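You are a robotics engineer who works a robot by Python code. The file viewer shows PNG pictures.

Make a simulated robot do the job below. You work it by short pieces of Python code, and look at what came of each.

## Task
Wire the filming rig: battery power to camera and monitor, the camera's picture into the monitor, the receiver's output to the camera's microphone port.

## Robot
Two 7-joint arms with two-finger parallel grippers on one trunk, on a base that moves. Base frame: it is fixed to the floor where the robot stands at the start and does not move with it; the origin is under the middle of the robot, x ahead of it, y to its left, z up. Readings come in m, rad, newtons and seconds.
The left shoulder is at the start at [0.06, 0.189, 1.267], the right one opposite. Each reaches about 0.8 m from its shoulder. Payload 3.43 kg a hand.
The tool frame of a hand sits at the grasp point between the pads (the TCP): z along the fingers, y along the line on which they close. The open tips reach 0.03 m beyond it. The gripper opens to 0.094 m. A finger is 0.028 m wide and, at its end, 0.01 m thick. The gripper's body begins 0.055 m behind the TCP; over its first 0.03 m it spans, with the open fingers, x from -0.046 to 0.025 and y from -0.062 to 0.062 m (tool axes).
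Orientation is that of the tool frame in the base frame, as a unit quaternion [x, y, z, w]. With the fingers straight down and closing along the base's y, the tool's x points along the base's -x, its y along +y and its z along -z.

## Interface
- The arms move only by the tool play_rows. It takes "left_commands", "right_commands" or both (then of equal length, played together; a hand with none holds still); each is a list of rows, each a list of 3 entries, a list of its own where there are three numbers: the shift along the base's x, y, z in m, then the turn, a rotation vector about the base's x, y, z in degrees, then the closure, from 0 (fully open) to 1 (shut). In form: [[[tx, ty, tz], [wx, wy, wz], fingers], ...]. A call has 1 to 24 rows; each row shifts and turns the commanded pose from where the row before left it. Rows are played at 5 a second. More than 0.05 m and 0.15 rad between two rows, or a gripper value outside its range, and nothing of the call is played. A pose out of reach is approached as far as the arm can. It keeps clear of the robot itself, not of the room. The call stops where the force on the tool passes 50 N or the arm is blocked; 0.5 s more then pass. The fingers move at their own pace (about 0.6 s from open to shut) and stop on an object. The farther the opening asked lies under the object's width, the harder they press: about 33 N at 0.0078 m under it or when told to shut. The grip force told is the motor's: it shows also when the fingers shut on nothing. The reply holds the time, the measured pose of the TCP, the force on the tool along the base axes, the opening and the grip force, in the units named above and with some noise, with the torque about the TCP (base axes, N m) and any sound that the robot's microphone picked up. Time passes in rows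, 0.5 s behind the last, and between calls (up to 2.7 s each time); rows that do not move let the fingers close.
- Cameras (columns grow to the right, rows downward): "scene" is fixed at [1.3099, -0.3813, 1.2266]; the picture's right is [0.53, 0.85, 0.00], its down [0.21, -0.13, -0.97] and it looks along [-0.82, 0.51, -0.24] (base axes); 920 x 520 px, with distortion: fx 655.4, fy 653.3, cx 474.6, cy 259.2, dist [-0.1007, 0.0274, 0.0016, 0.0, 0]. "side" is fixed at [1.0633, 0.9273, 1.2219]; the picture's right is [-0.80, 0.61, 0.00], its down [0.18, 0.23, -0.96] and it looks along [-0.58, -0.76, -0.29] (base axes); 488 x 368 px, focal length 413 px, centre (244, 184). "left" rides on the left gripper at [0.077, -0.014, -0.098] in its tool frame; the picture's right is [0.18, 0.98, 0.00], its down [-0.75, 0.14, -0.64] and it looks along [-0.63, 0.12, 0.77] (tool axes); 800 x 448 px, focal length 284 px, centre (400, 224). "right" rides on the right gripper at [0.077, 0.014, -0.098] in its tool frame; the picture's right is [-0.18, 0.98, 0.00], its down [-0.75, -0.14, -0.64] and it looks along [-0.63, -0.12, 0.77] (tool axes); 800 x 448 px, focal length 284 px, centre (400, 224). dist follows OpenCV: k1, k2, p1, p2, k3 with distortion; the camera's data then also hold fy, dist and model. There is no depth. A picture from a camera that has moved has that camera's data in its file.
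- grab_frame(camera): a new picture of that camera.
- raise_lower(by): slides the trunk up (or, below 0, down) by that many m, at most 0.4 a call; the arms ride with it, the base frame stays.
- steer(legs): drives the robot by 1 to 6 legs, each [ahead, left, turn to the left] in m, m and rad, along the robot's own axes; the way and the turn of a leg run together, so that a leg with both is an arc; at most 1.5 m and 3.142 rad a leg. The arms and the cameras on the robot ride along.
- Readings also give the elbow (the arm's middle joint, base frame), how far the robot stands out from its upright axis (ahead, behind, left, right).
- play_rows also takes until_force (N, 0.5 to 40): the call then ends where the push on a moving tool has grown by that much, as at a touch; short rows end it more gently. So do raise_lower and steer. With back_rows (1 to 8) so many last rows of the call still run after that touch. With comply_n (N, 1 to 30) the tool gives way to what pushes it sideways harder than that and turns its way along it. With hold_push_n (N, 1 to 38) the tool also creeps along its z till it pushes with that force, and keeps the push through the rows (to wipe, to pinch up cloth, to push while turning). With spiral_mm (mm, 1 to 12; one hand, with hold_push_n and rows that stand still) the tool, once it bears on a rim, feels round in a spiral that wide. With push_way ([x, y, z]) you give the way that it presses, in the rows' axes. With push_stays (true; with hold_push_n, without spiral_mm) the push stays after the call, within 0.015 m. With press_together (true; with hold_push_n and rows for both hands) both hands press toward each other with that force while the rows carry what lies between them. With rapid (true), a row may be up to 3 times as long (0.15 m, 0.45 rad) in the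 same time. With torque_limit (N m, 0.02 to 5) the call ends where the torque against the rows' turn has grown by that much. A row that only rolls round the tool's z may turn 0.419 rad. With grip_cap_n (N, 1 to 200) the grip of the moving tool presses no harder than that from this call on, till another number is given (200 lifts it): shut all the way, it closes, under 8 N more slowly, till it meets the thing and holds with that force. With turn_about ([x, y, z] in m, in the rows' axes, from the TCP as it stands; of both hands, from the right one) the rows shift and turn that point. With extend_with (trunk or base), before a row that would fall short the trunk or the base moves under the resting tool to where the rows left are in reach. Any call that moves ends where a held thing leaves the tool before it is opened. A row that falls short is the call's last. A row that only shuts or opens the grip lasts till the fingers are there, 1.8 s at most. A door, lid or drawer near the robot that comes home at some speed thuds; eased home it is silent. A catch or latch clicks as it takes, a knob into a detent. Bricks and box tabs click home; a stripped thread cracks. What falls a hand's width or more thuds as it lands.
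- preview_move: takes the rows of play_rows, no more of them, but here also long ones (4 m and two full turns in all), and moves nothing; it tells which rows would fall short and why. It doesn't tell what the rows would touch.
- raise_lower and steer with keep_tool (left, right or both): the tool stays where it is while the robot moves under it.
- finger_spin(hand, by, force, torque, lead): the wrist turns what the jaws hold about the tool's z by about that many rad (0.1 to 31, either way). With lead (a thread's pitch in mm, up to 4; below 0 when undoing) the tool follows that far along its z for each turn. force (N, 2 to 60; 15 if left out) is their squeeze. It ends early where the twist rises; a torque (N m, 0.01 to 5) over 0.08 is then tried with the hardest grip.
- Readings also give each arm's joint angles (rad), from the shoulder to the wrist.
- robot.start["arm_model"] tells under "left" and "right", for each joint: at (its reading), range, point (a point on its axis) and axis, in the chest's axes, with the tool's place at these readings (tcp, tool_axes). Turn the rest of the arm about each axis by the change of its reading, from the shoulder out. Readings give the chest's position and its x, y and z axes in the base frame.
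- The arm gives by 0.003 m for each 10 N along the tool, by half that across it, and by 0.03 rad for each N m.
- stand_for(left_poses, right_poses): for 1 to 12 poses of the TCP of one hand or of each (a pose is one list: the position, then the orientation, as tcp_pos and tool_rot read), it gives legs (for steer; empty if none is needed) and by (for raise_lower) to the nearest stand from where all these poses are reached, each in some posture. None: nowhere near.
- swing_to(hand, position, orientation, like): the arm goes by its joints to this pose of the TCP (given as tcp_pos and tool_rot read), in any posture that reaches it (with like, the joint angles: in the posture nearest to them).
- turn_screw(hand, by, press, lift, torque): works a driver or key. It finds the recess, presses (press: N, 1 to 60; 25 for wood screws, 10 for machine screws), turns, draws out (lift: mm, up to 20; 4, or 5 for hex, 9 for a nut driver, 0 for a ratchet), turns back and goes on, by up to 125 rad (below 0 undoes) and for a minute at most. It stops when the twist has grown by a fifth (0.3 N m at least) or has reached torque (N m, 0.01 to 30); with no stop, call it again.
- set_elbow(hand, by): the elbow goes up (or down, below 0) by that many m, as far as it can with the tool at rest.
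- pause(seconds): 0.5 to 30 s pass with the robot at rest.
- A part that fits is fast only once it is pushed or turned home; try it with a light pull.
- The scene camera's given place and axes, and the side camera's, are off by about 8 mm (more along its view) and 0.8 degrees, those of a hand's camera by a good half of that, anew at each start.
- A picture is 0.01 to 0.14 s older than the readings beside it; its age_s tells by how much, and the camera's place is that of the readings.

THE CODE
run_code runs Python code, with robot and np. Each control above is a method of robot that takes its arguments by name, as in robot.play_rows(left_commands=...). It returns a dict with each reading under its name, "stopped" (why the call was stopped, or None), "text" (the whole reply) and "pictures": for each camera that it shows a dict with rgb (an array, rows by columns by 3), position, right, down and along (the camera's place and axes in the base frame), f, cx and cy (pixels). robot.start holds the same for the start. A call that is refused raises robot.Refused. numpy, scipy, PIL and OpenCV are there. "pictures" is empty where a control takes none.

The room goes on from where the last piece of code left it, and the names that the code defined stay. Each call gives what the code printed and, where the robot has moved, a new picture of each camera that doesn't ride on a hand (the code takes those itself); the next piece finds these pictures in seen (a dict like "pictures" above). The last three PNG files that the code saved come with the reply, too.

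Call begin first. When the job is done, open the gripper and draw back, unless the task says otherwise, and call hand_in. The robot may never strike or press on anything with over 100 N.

Request:
begin()

```text
The code runs in /workdir/runs/start0.
time_s: 0.0
left_tcp_pos: [0.361, 0.2846, 1.2327]
left_tool_rot: [0.001, 1.0, 0.0, 0.0]
left_force: [0.3, 0.2, 0.8]
left_ft_torque: [0.03, 0.02, 0.0]
left_finger_gap: 0.0938
left_grip_force: 0.1
left_joint angles: [0.309, 0.106, 0.07, 2.047, 0.0, 0.918, -0.309]
left_elbow: [0.1364, 0.212, 1.576]
right_tcp_pos: [0.3019, -0.2935, 1.186]
right_tool_rot: [0.0, 1.0, 0.0, 0.0]
right_force: [-1.1, 0.9, -0.5]
right_ft_torque: [0.0, -0.03, 0.04]
right_finger_gap: 0.0939
right_grip_force: 0.0
right_joint angles: [0.407, 0.003, 0.168, 2.274, 0.0, 0.696, -0.407]
right_elbow: [0.1171, -0.2132, 1.5769]
trunk travel left (down, up): [-0.839, 0.151]
robot x, y, heading: [0.0013, -0.0027, 0.003]
stands out: [0.411, 0.23, 0.346, 0.354]
chest position: [0.0012, 0.0008, 1.2663]
chest axes: [[1.0, 0.0, -0.0008], [0.0, 1.0, 0.0], [0.0008, 0.0, 1.0]]
at 0 s; pictures: scene, side
```

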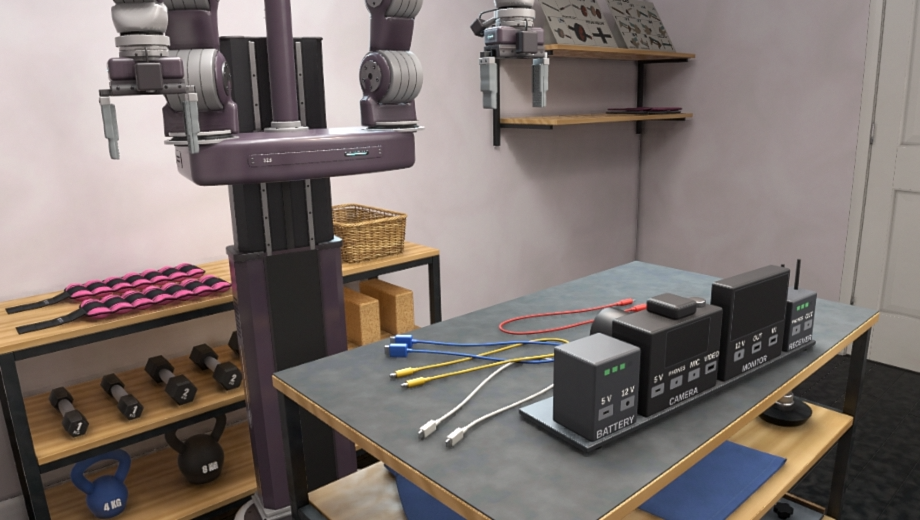

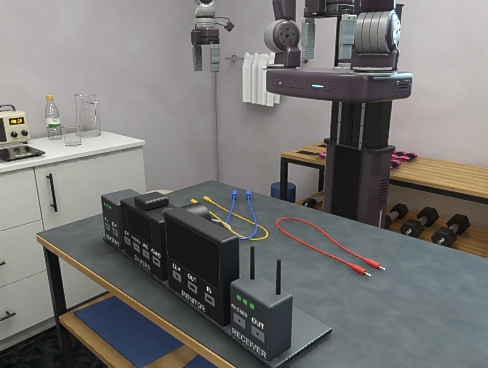

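```python
import cv2
from PIL import Image
print(robot.start.keys())
print(robot.start['arm_model'])
for k,v in robot.start['pictures'].items():
    print(k,{a:b for a,b in v.items() if a!='rgb'})
def save(img,name,scale=1,crop=None):
    if crop is not None:
        x0,y0,x1,y1=crop; img=img[y0:y1,x0:x1]
    if scale!=1: img=cv2.resize(img,None,fx=scale,fy=scale,interpolation=cv2.INTER_CUBIC)
    Image.fromarray(img).save(name)
s=robot.start['pictures']['scene']['rgb']
save(s,'a.png',3,(370,240,860,470))
l=robot.grab_frame(camera='left'); r=robot.grab_frame(camera='right')
print(l.keys())
save(l['pictures']['left']['rgb'],'l.png',1.5); save(r['pictures']['right']['rgb'],'r.png',1.5)
print({a:b for a,b in l['pictures']['left'].items() if a!='rgb'})
```

```text
dict_keys(['stopped', 'text', 'time_s', 'left_tcp_pos', 'left_tool_rot', 'left_force', 'left_ft_torque', 'left_finger_gap', 'left_grip_force', 'left_joint angles', 'left_elbow', 'right_tcp_pos', 'right_tool_rot', 'right_force', 'right_ft_torque', 'right_finger_gap', 'right_grip_force', 'right_joint angles', 'right_elbow', 'trunk travel left (down, up)', 'robot x, y, heading', 'stands out', 'chest position', 'chest axes', 'pictures', 'arm_model'])
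{'left': {'at': [0.30823, 0.10734, 0.07016, 2.04675, -0.00017, 0.91717, -0.30805], 'range': [[-2.25147, 2.25147], [-0.31416, 2.70526], [-0.45379, 1.65806], [0.03491, 2.56563], [-2.86234, 2.86234], [-2.00713, 0.95993], [-3.00197, 3.00197]], 'point': [[0.0591, 0.1888, -0.0996], [0.059, 0.1888, 0.0004], [0.0751, 0.194, 0.1583], [0.1342, 0.2128, 0.3085], [0.2198, 0.2401, 0.2835], [0.3591, 0.2844, 0.1718], [0.3591, 0.2844, 0.1018]], 'axis': [[-0.0008, 0.0, 1.0], [-0.3033, 0.9529, -0.0002], [-0.3033, 0.9529, -0.0002], [-0.3033, 0.9529, -0.0002], [-0.757, -0.2408, 0.6074], [-0.3032, 0.9529, -0.0002], [-0.0008, -0.0001, 1.0]], 'slides': [False, False, False, False, False, False, False], 'tcp': [0.3592, 0.2844, -0.0332], 'tool_axes': [[-1.0, 0.0, -0.0008], [0.0, 1.0, 0.0001], [0.0008, 0.0001, -1.0]]}, 'right': {'at': [0.40631, 0.00436, 0.16755, 2.27381, -0.00017, 0.69586, -0.40614], 'range': [[-2.25147, 2.25147], [-0.31416, 2.70526], [-0.45379, 1.65806], [0.03491, 2.56563], [-2.86234, 2.86234], [-2.00713, 0.95993], [-3.00197, 3.00197]], 'point': [[0.0591, -0.1888, -0.0996], [0.059, -0.1888, 0.0004], [0.0595, -0.1891, 0.1592], [0.1157, -0.2133, 0.3097], [0.1912, -0.2458, 0.2656], [0.2996, -0.2924, 0.1245], [0.2997, -0.2924, 0.0545]], 'axis': [[0.0008, 0.0, -1.0], [0.3952, 0.9186, 0.0003], [0.3952, 0.9186, 0.0003], [0.3952, 0.9186, 0.0003], [0.5895, -0.2534, -0.767], [0.3951, 0.9186, 0.0002], [0.0008, -0.0001, -1.0]], 'slides': [False, False, False, False, False, False, False], 'tcp': [0.2998, -0.2924, -0.0805], 'tool_axes': [[-1.0, 0.0, -0.0008], [0.0, 1.0, -0.0001], [0.0008, -0.0001, -1.0]]}}
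scene {'position': array([ 1.3099, -0.3813,  1.2266]), 'right': array([0.5266, 0.8501, 0.    ]), 'down': array([ 0.2057, -0.1274, -0.9703]), 'along': array([-0.8249,  0.5109, -0.242 ]), 'f': 655.4, 'cx': 474.6, 'cy': 259.2, 'fy': 653.3, 'dist': array([-0.1007,  0.0274,  0.0016,  0.    ,  0.    ]), 'model': 'radial', 'age_s': 0.041}
right {'position': array([ 0.2241, -0.278 ,  1.2835]), 'right': array([ 0.1831,  0.9831, -0.0011]), 'down': array([ 0.7549, -0.1398,  0.6407]), 'along': array([ 0.6297, -0.1182, -0.7677]), 'f': 284.1, 'cx': 400.0, 'cy': 224.0, 'age_s': 0.047}
left {'position': array([0.2835, 0.2699, 1.3304]), 'right': array([-0.1838,  0.983 ,  0.    ]), 'down': array([0.7545, 0.141 , 0.641 ]), 'along': array([ 0.6301,  0.1179, -0.7675]), 'f': 284.1, 'cx': 400.0, 'cy': 224.0, 'age_s': 0.037}
side {'position': array([1.0633, 0.9273, 1.2219]), 'right': array([-0.7954,  0.6061,  0.    ]), 'down': array([ 0.1779,  0.2335, -0.956 ]), 'along': array([-0.5794, -0.7604, -0.2935]), 'f': 413.2, 'cx': 244.0, 'cy': 184.0, 'age_s': 0.049}
dict_keys(['stopped', 'text', 'taken', 'pictures'])
{'position': array([0.2835, 0.2699, 1.3304]), 'right': array([-0.1838,  0.983 ,  0.    ]), 'down': array([0.7545, 0.141 , 0.641 ]), 'along': array([ 0.6301,  0.1179, -0.7675]), 'f': 284.1, 'cx': 400.0, 'cy': 224.0, 'age_s': 0.037}
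at 0 s; pictures: a.png, l.png, r.png
```

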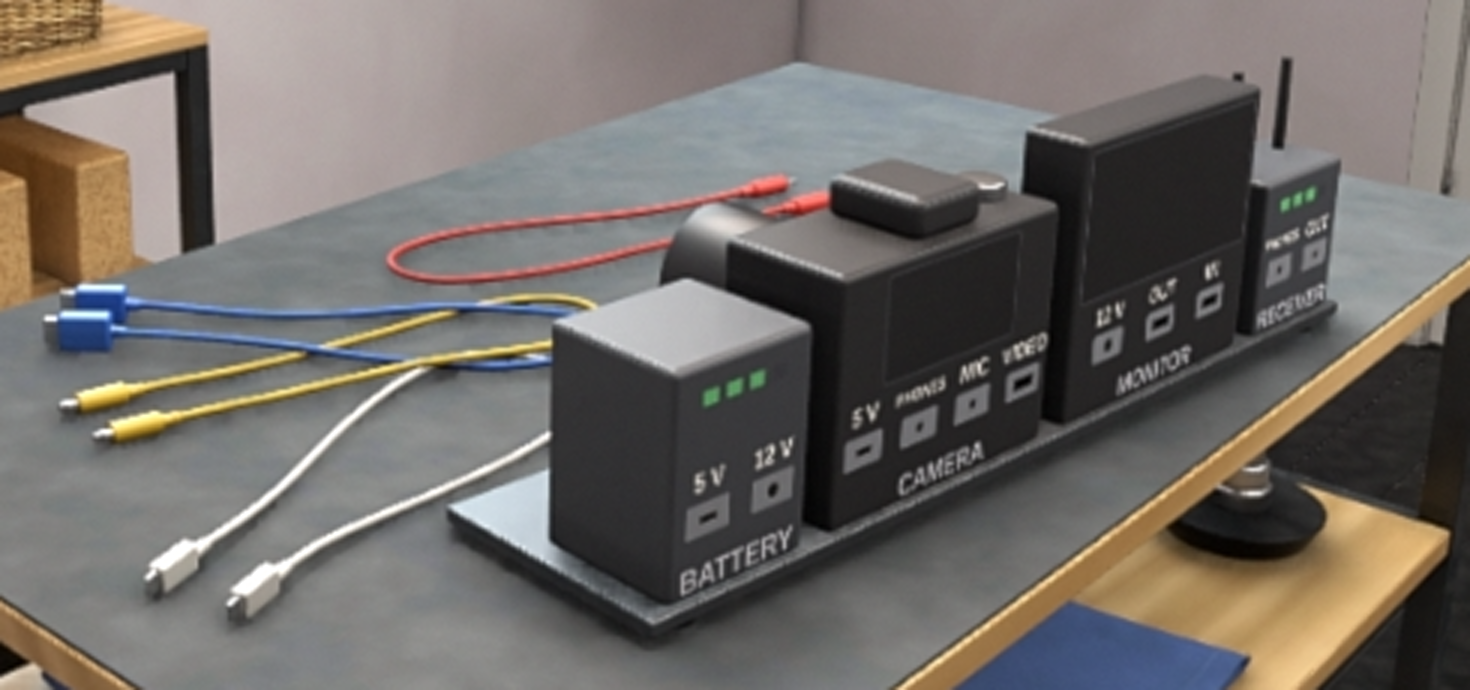

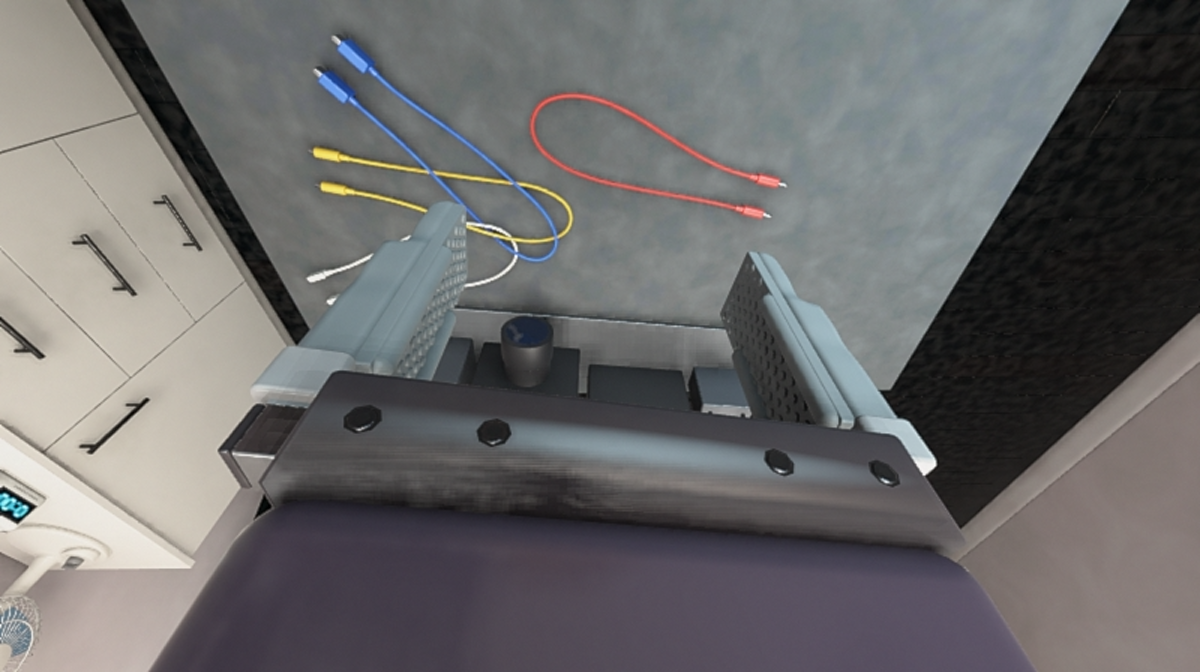

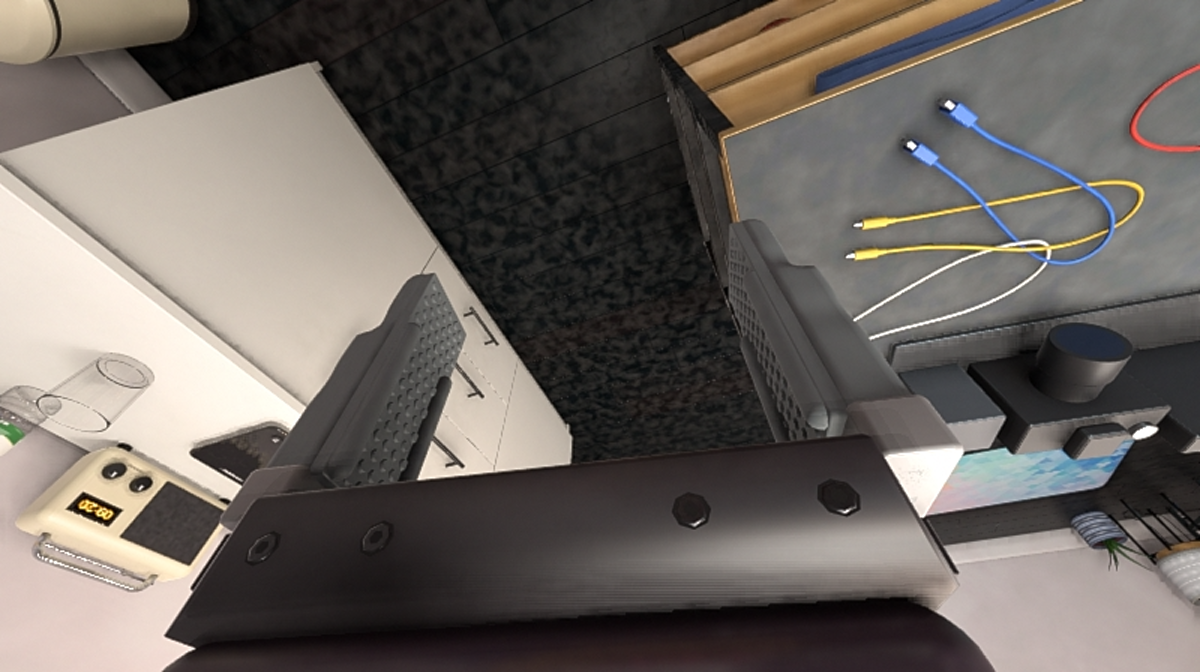

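```python
from scipy.spatial.transform import Rotation as Rot
def ray(cam,u,v):
    if 'dist' in cam:
        K=np.array([[cam['f'],0,cam['cx']],[0,cam.get('fy',cam['f']),cam['cy']],[0,0,1]])
        p=cv2.undistortPoints(np.array([[[u,v]]],float),K,np.array(cam['dist']))[0,0]
    else:
        p=[(u-cam['cx'])/cam['f'],(v-cam['cy'])/cam['f']]
    d=p[0]*np.array(cam['right'])+p[1]*np.array(cam['down'])+np.array(cam['along'])
    return np.array(cam['position']),d/np.linalg.norm(d)
def proj(cam,P):
    P=np.atleast_2d(np.array(P,float))-cam['position']
    Q=np.stack([P@cam['right'],P@cam['down'],P@cam['along']],1)
    K=np.array([[cam['f'],0,cam['cx']],[0,cam.get('fy',cam['f']),cam['cy']],[0,0,1]])
    return cv2.projectPoints(Q,np.zeros(3),np.zeros(3),K,np.array(cam.get('dist',np.zeros(5))))[0][:,0]
def tri(obs):
    A=np.zeros((3,3));b=np.zeros(3);rs=[]
    for cam,u,v in obs:
        o,d=ray(cam,u,v);M=np.eye(3)-np.outer(d,d);A+=M;b+=M@o;rs.append((o,M))
    P=np.linalg.solve(A,b)
    return P,[round(float(np.linalg.norm(M@(P-o))),4) for o,M in rs]
def onz(cam,u,v,z):
    o,d=ray(cam,u,v);return o+d*(z-o[2])/d[2]
np.set_printoptions(precision=4,suppress=True,linewidth=160)
P0=robot.start['pictures']
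sc,sd,L0,R0=P0['scene'],P0['side'],l['pictures']['left'],r['pictures']['right']
print('red1',tri([(sc,370+790/3,240+183/3),(sd,383,268),(L0,785/1.5,184/1.5)]))
print('blue1',tri([(sc,370+62/3,240+297/3),(L0,334/1.5,38/1.5),(R0,944/1.5,104/1.5)]))
print('yel1',tri([(sc,370+62/3,240+405/3),(L0,310/1.5,151/1.5),(R0,855/1.5,225/1.5)]))
print('corner',tri([(sc,273,375),(R0,722/1.5,135/1.5)]))
print('corner',tri([(sc,879,314),(L0,893/1.5,390/1.5)]))
save(sd['rgb'],'a.png',4,(30,170,400,368))
```

```text
red1 (array([0.4271, 0.5249, 0.8346]), [0.0076, 0.0042, 0.0084])
blue1 (array([0.3728, 0.0296, 0.8351]), [0.0063, 0.0019, 0.005])
yel1 (array([ 0.4904, -0.0244,  0.8272]), [0.0062, 0.0011, 0.0057])
corner (array([ 0.3688, -0.1688,  0.8139]), [0.0085, 0.0085])
corner (array([0.7364, 0.8825, 0.8235]), [0.0093, 0.0093])
at 0 s; pictures: a.png
```

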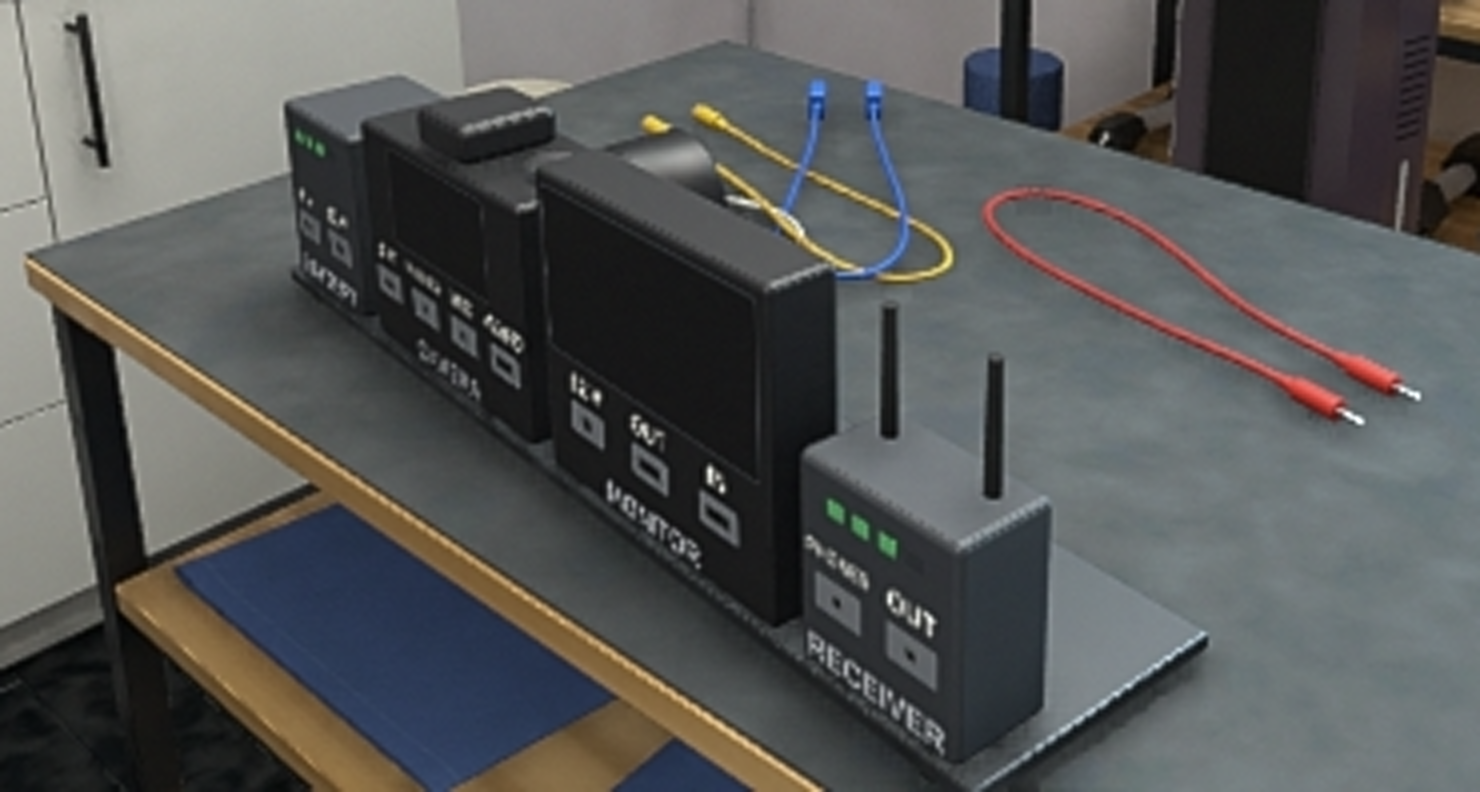

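```python
ports_px={'b5':((708,517),(310,228)),'b12':((772,489),(340,248)),'c5':((863,451),(390,286)),'cph':((918,427),(425,311)),'cmic':((971,404),(463,338)),'cvid':((1022,382),(505,367)),
'm12':((1107,345),(587,424)),'mout':((1159,322),(650,469)),'min':((1210,300),(718,518)),'rph':((1279,270),(837,603)),'rout':((1314,254),(910,655))}
ports0={}
for k,(a,b) in ports_px.items():
    P,e=tri([(sc,370+a[0]/3,240+a[1]/3),(sd,30+b[0]/4,170+b[1]/4)]);ports0[k]=P;print(k,P,e)
for n,(u,v) in {'c1':(273,375),'c2':(637,261),'c3':(879,314)}.items(): print(n,onz(sc,u,v,0.82))
print(onz(sd,36,234,0.82),onz(sd,211,180,0.82))
print('plate',tri([(sc,370+1337/3,240+303/3),(sd,30+965/4,170+790/4)]))
print('mon top',tri([(sc,370+1260/3,240+85/3),(sd,30+768/4,170+285/4)]))
print('ant',tri([(sc,370+1287/3,240+58/3),(sd,30+996/4,170+354/4)]))
print('bat top',tri([(sc,370+677/3,240+377/3),(sd,30+285/4,170+103/4)]))
for n,(u,v) in {'w1':(152,585),'w2':(234,610),'y1':(62,405),'y2':(96,437),'b1':(62,297),'b2':(48,330)}.items(): print(n,onz(sc,370+u/3,240+v/3,0.828))
```

```text
b5 [0.8047 0.1084 0.8754] [0.0035, 0.0035]
b12 [0.8021 0.145  0.8761] [0.0033, 0.0033]
c5 [0.7981 0.2016 0.8756] [0.0025, 0.0025]
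cph [0.7955 0.2382 0.8759] [0.002, 0.002]
cmic [0.7929 0.2752 0.8762] [0.0017, 0.0017]
cvid [0.7902 0.3129 0.8765] [0.0016, 0.0016]
m12 [0.7858 0.38   0.8775] [0.0012, 0.0012]
mout [0.7824 0.4254 0.8777] [0.0007, 0.0007]
min [0.78   0.4709 0.8784] [0.0004, 0.0004]
rph [0.7754 0.5389 0.8788] [0.0002, 0.0002]
rout [0.773  0.5757 0.8793] [0.0006, 0.0006]
c1 [ 0.3791 -0.1629  0.82  ]
c2 [0.1578 0.8198 0.82  ]
c3 [0.7238 0.9222 0.82  ]
[ 0.9086 -0.0915  0.82  ] [ 0.3315 -0.2195  0.82  ]
plate (array([0.7737, 0.6044, 0.8461]), [0.0002, 0.0002])
mon top (array([0.7754, 0.5005, 0.9833]), [0.0006, 0.0006])
ant (array([0.7418, 0.5789, 0.9794]), [0.0009, 0.0009])
bat top (array([0.8046, 0.0884, 0.9391]), [0.0041, 0.0041])
w1 [ 0.6681 -0.0608  0.828 ]
w2 [ 0.7027 -0.0423  0.828 ]
y1 [ 0.487  -0.0171  0.828 ]
y2 [ 0.529  -0.0188  0.828 ]
b1 [0.3517 0.0453 0.828 ]
b2 [0.3931 0.0179 0.828 ]
at 0 s; pictures: none, as the robot has not moved
```

```python
for n,(u,v) in {'cab1':(320,65),'cab2':(570,425),'leg':(660,48)}.items(): print(n,onz(R0,u/1.5,v/1.5,0.0))
print('wall L',onz(L0,965/1.5,528/1.5,0),onz(L0,1199/1.5,320/1.5,0))
print('cab L',onz(L0,95/1.5,0,0),onz(L0,300/1.5,345/1.5,0))
print('scene floor',onz(sc,870,360,0),onz(sc,919,375,0))
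print('side floor',onz(sd,5,345,0),onz(sd,100,295,0))
print([m for m in dir(robot) if not m.startswith('_')])
print(robot.start['text'])
```

```text
cab1 [ 0.2562 -1.016   0.    ]
cab2 [ 1.7924 -0.7166  0.    ]
leg [ 0.3794 -0.1554  0.    ]
wall L [2.5419 3.114  0.    ] [0.8607 2.7814 0.    ]
cab L [ 0.5479 -0.9406  0.    ] [ 1.6518 -0.7379  0.    ]
scene floor [-0.1192  2.7815  0.    ] [0.1085 2.7958 0.    ]
side floor [ 0.9715 -0.9441  0.    ] [ 0.4984 -1.0908  0.    ]
['Refused', 'start']
time_s: 0.0
left_tcp_pos: [0.361, 0.2846, 1.2327]
left_tool_rot: [0.001, 1.0, 0.0, 0.0]
left_force: [0.3, 0.2, 0.8]
left_ft_torque: [0.03, 0.02, 0.0]
left_finger_gap: 0.0938
left_grip_force: 0.1
left_joint angles: [0.309, 0.106, 0.07, 2.047, 0.0, 0.918, -0.309]
left_elbow: [0.1364, 0.212, 1.576]
right_tcp_pos: [0.3019, -0.2935, 1.186]
right_tool_rot: [0.0, 1.0, 0.0, 0.0]
right_force: [-1.1, 0.9, -0.5]
right_ft_torque: [0.0, -0.03, 0.04]
right_finger_gap: 0.0939
right_grip_force: 0.0
right_joint angles: [0.407, 0.003, 0.168, 2.274, 0.0, 0.696, -0.407]
right_elbow: [0.1171, -0.2132, 1.5769]
trunk travel left (down, up): [-0.839, 0.151]
robot x, y, heading: [0.0013, -0.0027, 0.003]
stands out: [0.411, 0.23, 0.346, 0.354]
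chest position: [0.0012, 0.0008, 1.2663]
chest axes: [[1.0, 0.0, -0.0008], [0.0, 1.0, 0.0], [0.0008, 0.0, 1.0]]
at 0 s; pictures: none, as the robot has not moved
```

```python
import pickle,json
S={'last':robot.start}
def upd(r):
    S['last']=r
    if r.get('stopped'): print('STOPPED:',r['stopped'])
    return r
def pose(h,r=None):
    r=r or S['last']; return np.array(r[h+'_tcp_pos'],float),Rot.from_quat(r[h+'_tool_rot'])
def show(h=None,r=None):
    r=r or S['last']
    for k in ([h] if h else ['left','right']):
        print(k,'p',np.array(r[k+'_tcp_pos']),'q',np.array(r[k+'_tool_rot']),'F',r[k+'_force'],'T',r[k+'_ft_torque'],'gap',r[k+'_finger_gap'],'gf',r[k+'_grip_force'],'j',r[k+'_joint angles'])
grip={'left':0.0,'right':0.0}
def toolR(yaw,tilt,roll=0):
    # tool z down, leaning 'tilt' deg toward heading 'yaw'; camera behind
    return Rot.from_euler('z',yaw,degrees=True)*Rot.from_euler('x',roll,degrees=True)*Rot.from_euler('y',-tilt,degrees=True)*Rot.from_quat([0,1,0,0])
def mkrows(dp,dr,g,step=0.03,astep=6,n=None):
    dp=np.array(dp,float);dr=np.array(dr,float)
    if n is None: n=max(1,int(np.ceil(max(np.linalg.norm(dp)/step,np.linalg.norm(dr)/astep))))
    return [[list(map(float,dp/n)),list(map(float,dr/n)),float(g)] for _ in range(n)]
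def play(h,rows,**kw):
    for i in range(0,len(rows),24):
        r=upd(robot.play_rows(**{h+'_commands':rows[i:i+24]},**kw))
        if r['stopped']: break
    return r
def delta(h,p,R):
    p0,R0_=pose(h)
    dp=np.zeros(3) if p is None else np.array(p,float)-p0
    dr=np.zeros(3) if R is None else (R*R0_.inv()).as_rotvec(degrees=True)
    return dp,dr
def goto(h,p=None,R=None,step=0.03,astep=6,**kw):
    dp,dr=delta(h,p,R)
    return play(h,mkrows(dp,dr,grip[h],step,astep),**kw)
def rel(h,dp=(0,0,0),dr=(0,0,0),step=0.03,astep=6,**kw):
    return play(h,mkrows(dp,dr,grip[h],step,astep),**kw)
def prev(h,p=None,R=None):
    dp,dr=delta(h,p,R)
    rows=mkrows(dp,dr,grip[h],n=12)
    print(robot.preview_move(**{h+'_commands':rows})['text'])
def setgrip(h,g,n=1,**kw):
    grip[h]=g; return play(h,[[[0,0,0],[0,0,0],float(g)]]*n,**kw)
shots={}
def snap(h,name=None):
    c=robot.grab_frame(camera=h)['pictures'][h]
    c=dict(c); c['state']={k:v for k,v in S['last'].items() if k!='pictures'}; c['hand']=h
    if name: shots[name]=c
    return c
prev('left',[0.45,0.12,1.05],toolR(0,0))
prev('right',[0.50,-0.05,1.0],toolR(0,0))
print(toolR(0,20).as_matrix())
```

```text
every row is in reach
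every row is in reach
[[-0.9397  0.      0.342 ]
 [ 0.      1.      0.    ]
 [-0.342   0.     -0.9397]]
at 0 s; pictures: scene, side
```

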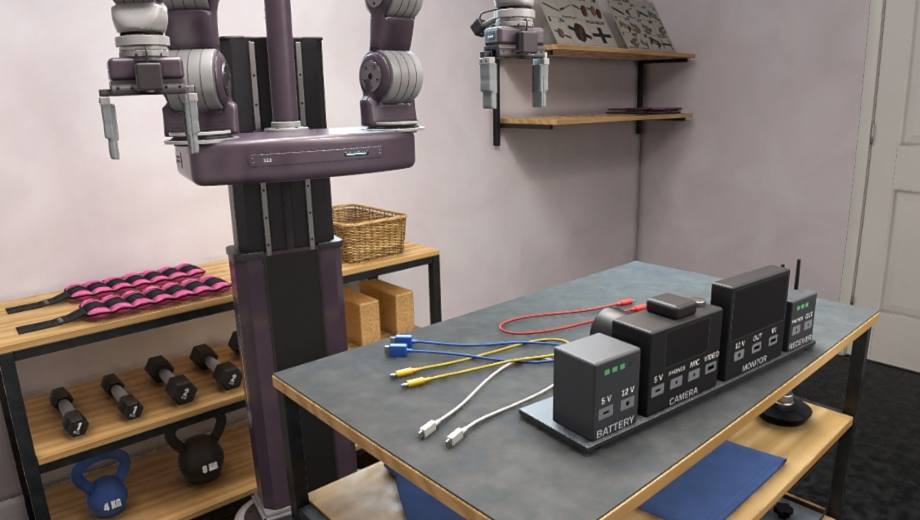

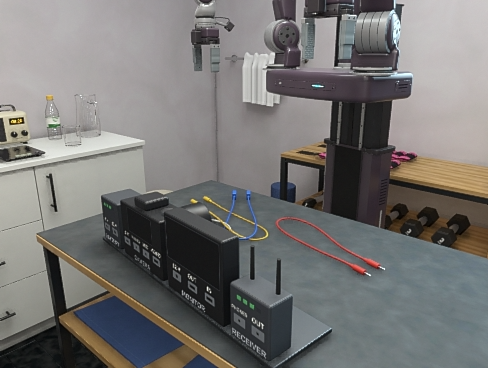

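```python
r=goto('left',[0.50,0.20,1.02],toolR(0,0)); show('left')
c=snap('left','s1'); save(c['rgb'],'l.png',2)
```

```text
left p [0.4975 0.2009 1.0204] q [ 0.001  1.     0.    -0.001] F [-1.4, 0.6, 0.3] T [-0.02, 0.01, 0.0] gap 0.0938 gf 0.0 j [0.028, 0.778, 0.216, 1.588, 0.0, 0.559, -0.026]
at 3 s; pictures: scene, side, l.png
```

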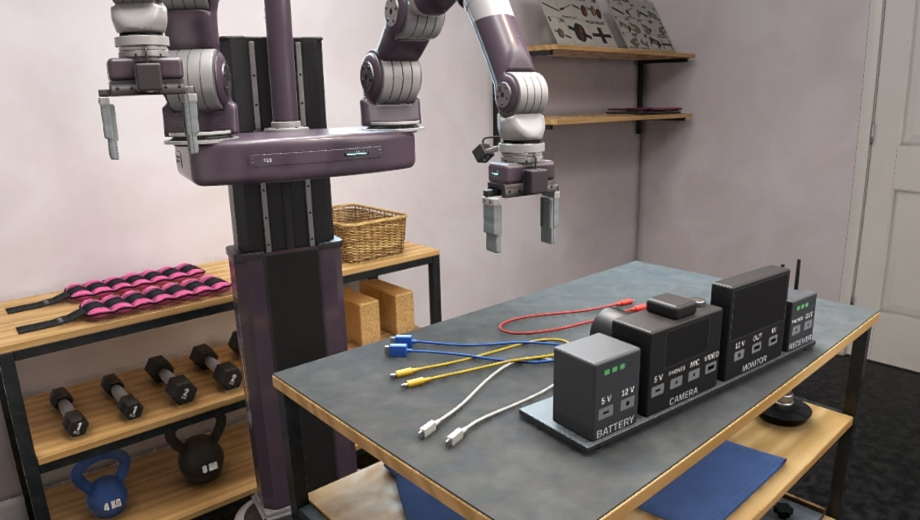

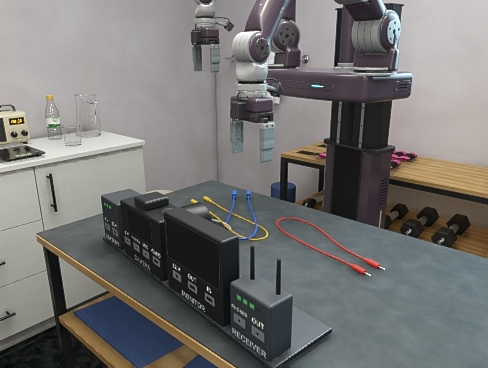

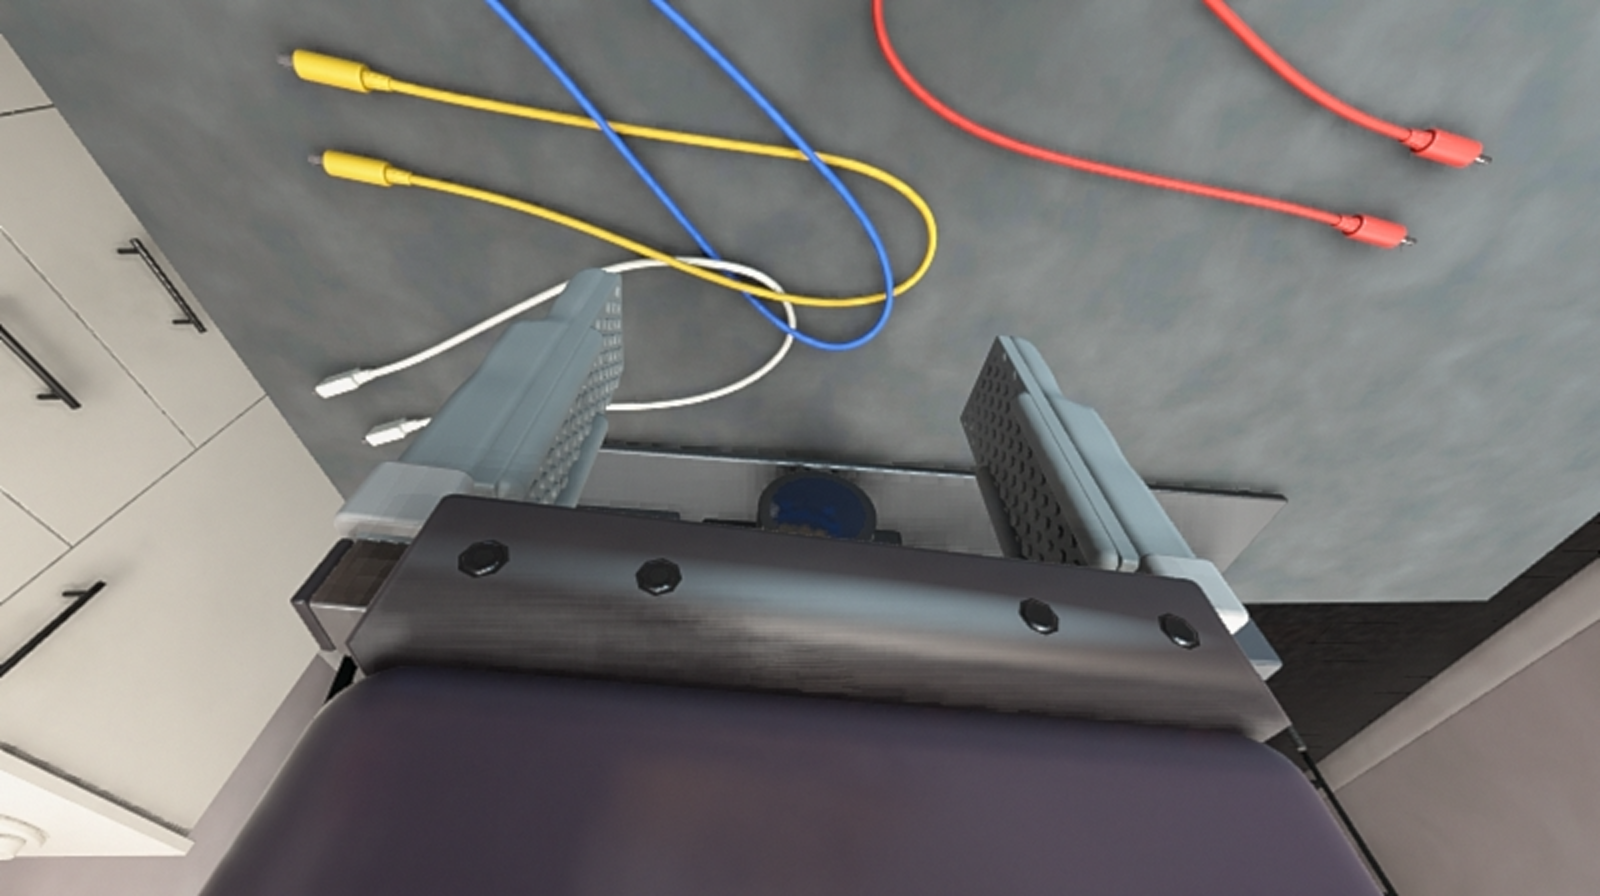

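```python
r=goto('left',[0.56,0.18,0.93],toolR(0,0)); show('left')
c=snap('left','s2'); save(c['rgb'],'l.png',2)
save(c['rgb'],'a.png',5,(250,0,570,200))
```

```text
left p [0.561 0.181 0.929] q [ 0.001  1.     0.    -0.001] F [0.1, 0.5, 1.0] T [0.0, -0.03, 0.0] gap 0.0938 gf 0.1 j [-0.017, 1.185, 0.141, 1.171, 0.0, 0.644, 0.017]
at 4 s; pictures: scene, side, l.png, a.png
```

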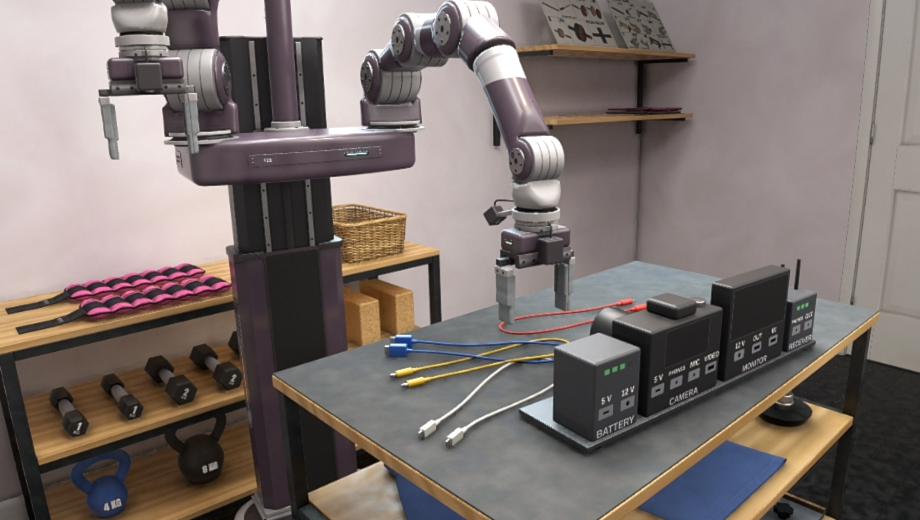

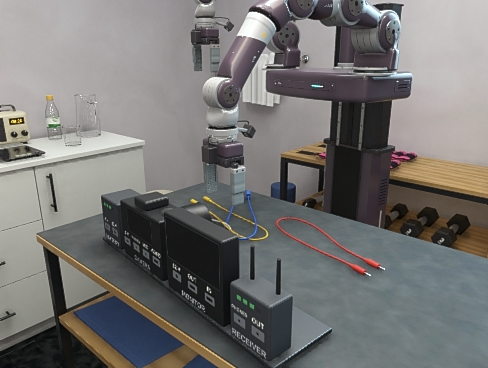

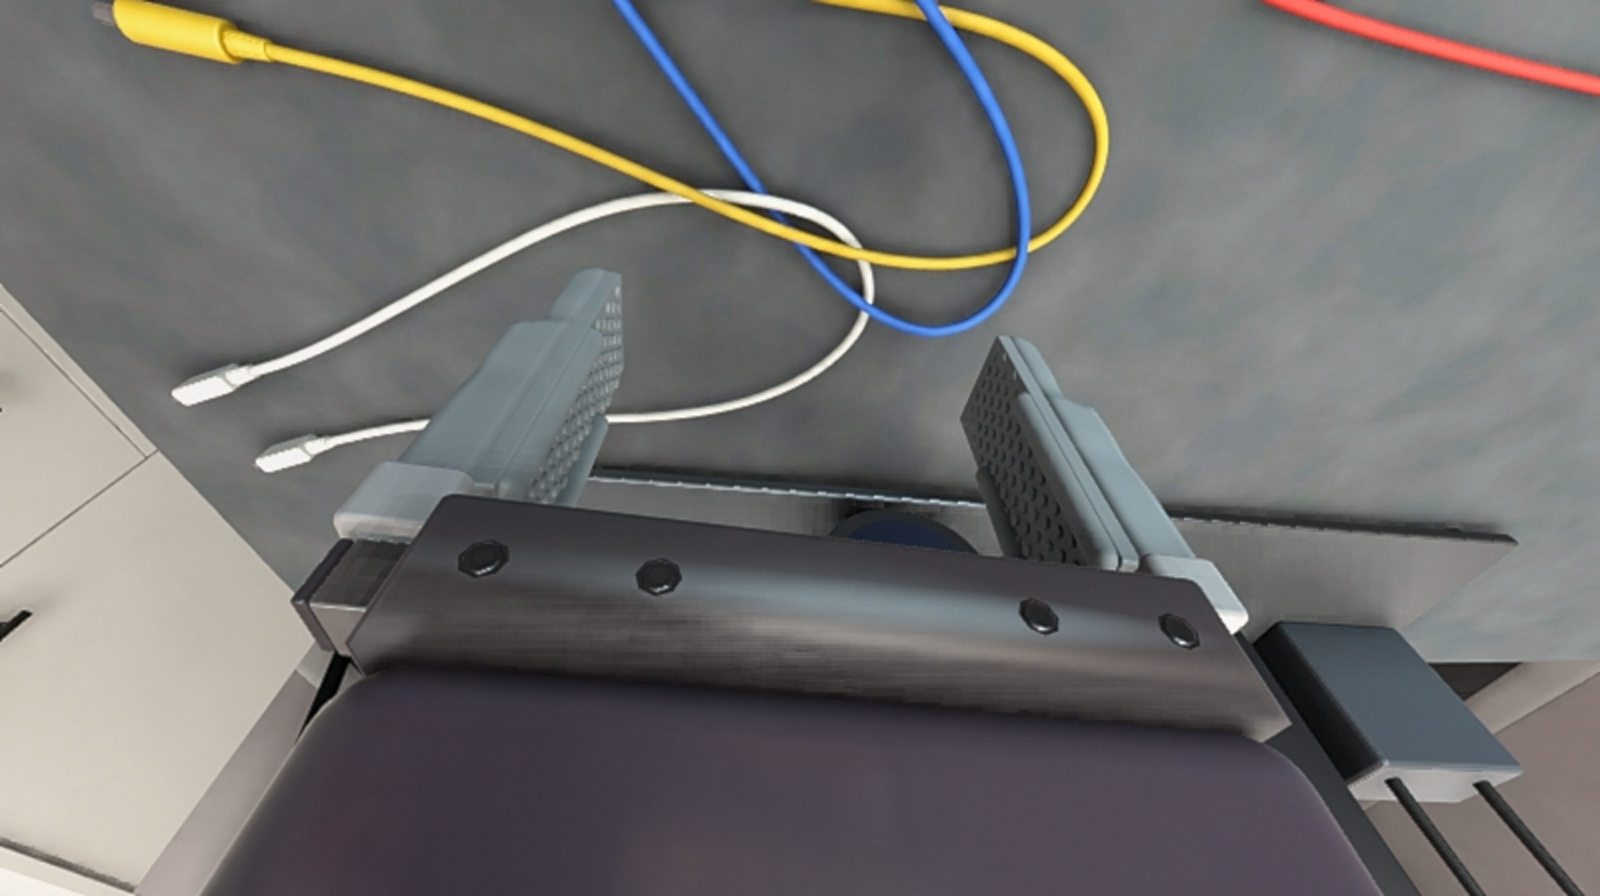

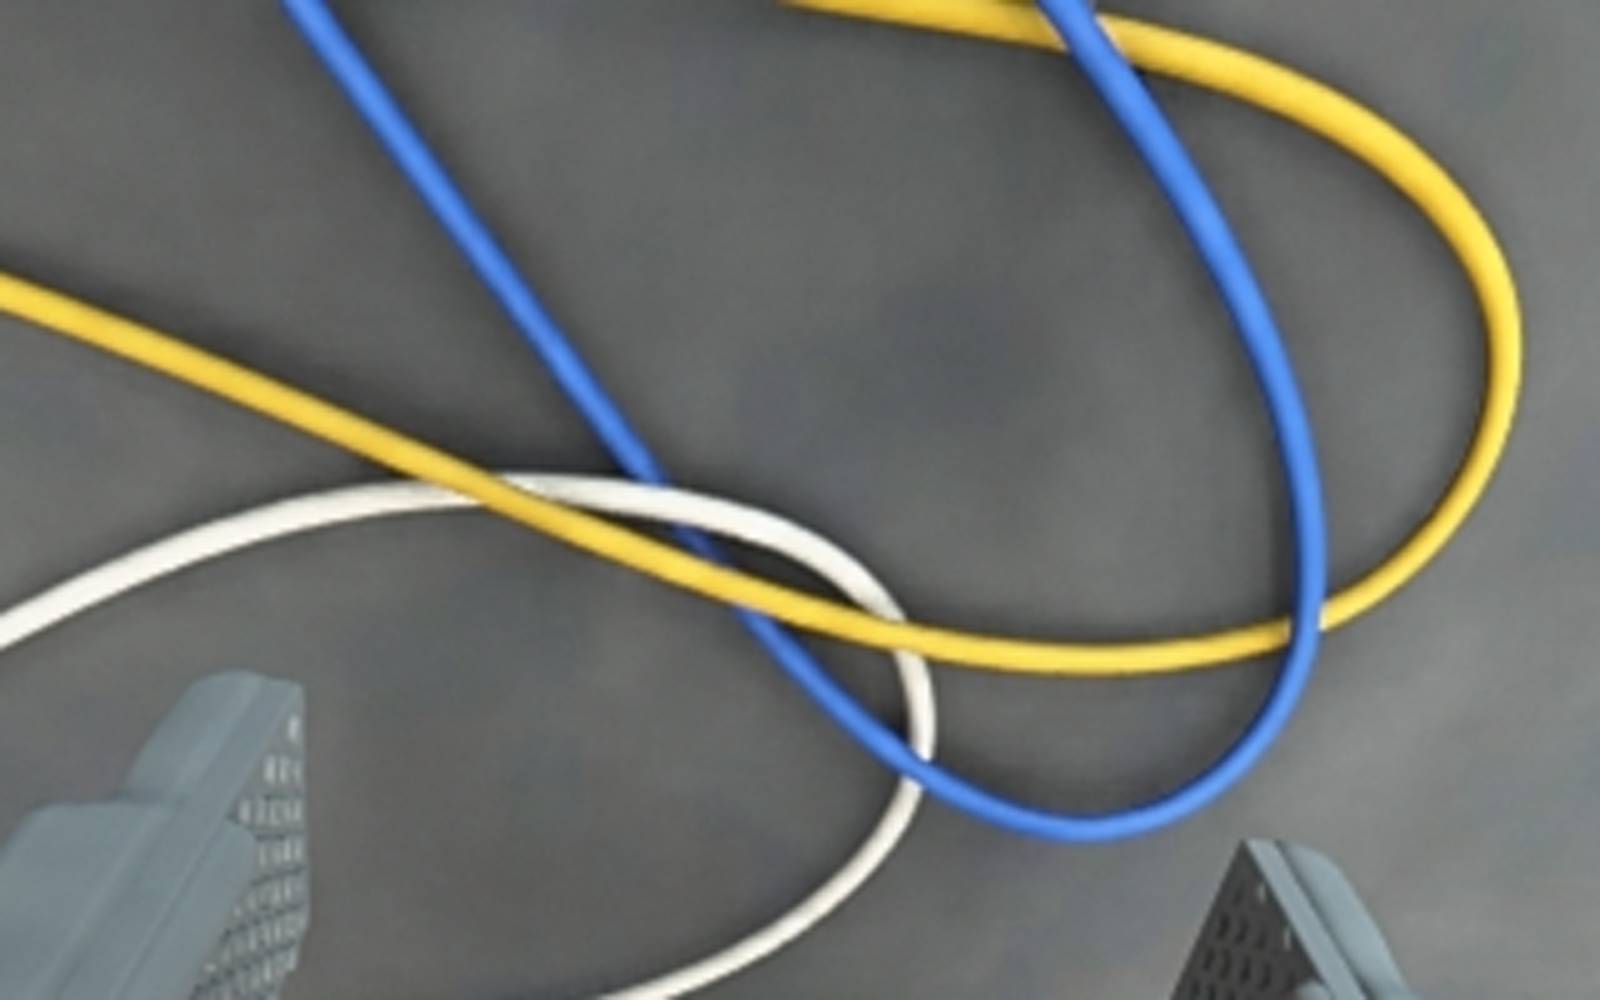

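```python
def still(h,n=1):
    return play(h,[[[0,0,0],[0,0,0],float(grip[h])]]*n)
def meanpose(h,k=4):
    ps=[];qs=[]
    for i in range(k):
        r=upd(robot.pause(seconds=0.5)); p,R=pose(h,r); ps.append(p); qs.append(R.as_quat())
    return np.mean(ps,0),Rot.from_quat(qs).mean(),np.std(ps,0)
goto('left',[0.48,0.35,0.98],toolR(0,0))
goto('left',[0.47,0.50,0.93],toolR(0,0)); c=snap('left','L1')
goto('left',[0.45,0.50,0.92],toolR(45,10)); c=snap('left','L2')
goto('left',[0.45,0.50,0.90],toolR(90,20)); show('left')
print(meanpose('left'))
c=snap('left','L3'); save(c['rgb'],'l.png',2)
save(shots['L1']['rgb'],'a.png',2)
print(c['position'],snap('left')['position'],c['right'],c['along'])
```

```text
left p [0.4481 0.5001 0.9001] q [-0.695  0.698  0.121  0.122] F [-0.1, 0.6, -0.9] T [-0.01, 0.01, 0.03] gap 0.0938 gf 0.0 j [0.555, 1.031, 0.536, 1.068, -0.768, 0.426, 1.707]
(array([0.4484, 0.5002, 0.9002]), Rotation.from_matrix(array([[-0.0053, -1.    ,  0.0024],
                            [-0.941 ,  0.0058,  0.3383],
                            [-0.3384, -0.0004, -0.941 ]])), array([0., 0., 0.]))
[0.462  0.3939 0.968 ] [0.462  0.3939 0.968 ] [-0.9837 -0.1682 -0.0634] [-0.1133  0.8539 -0.508 ]
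at 15 s; pictures: scene, side, l.png, a.png
```

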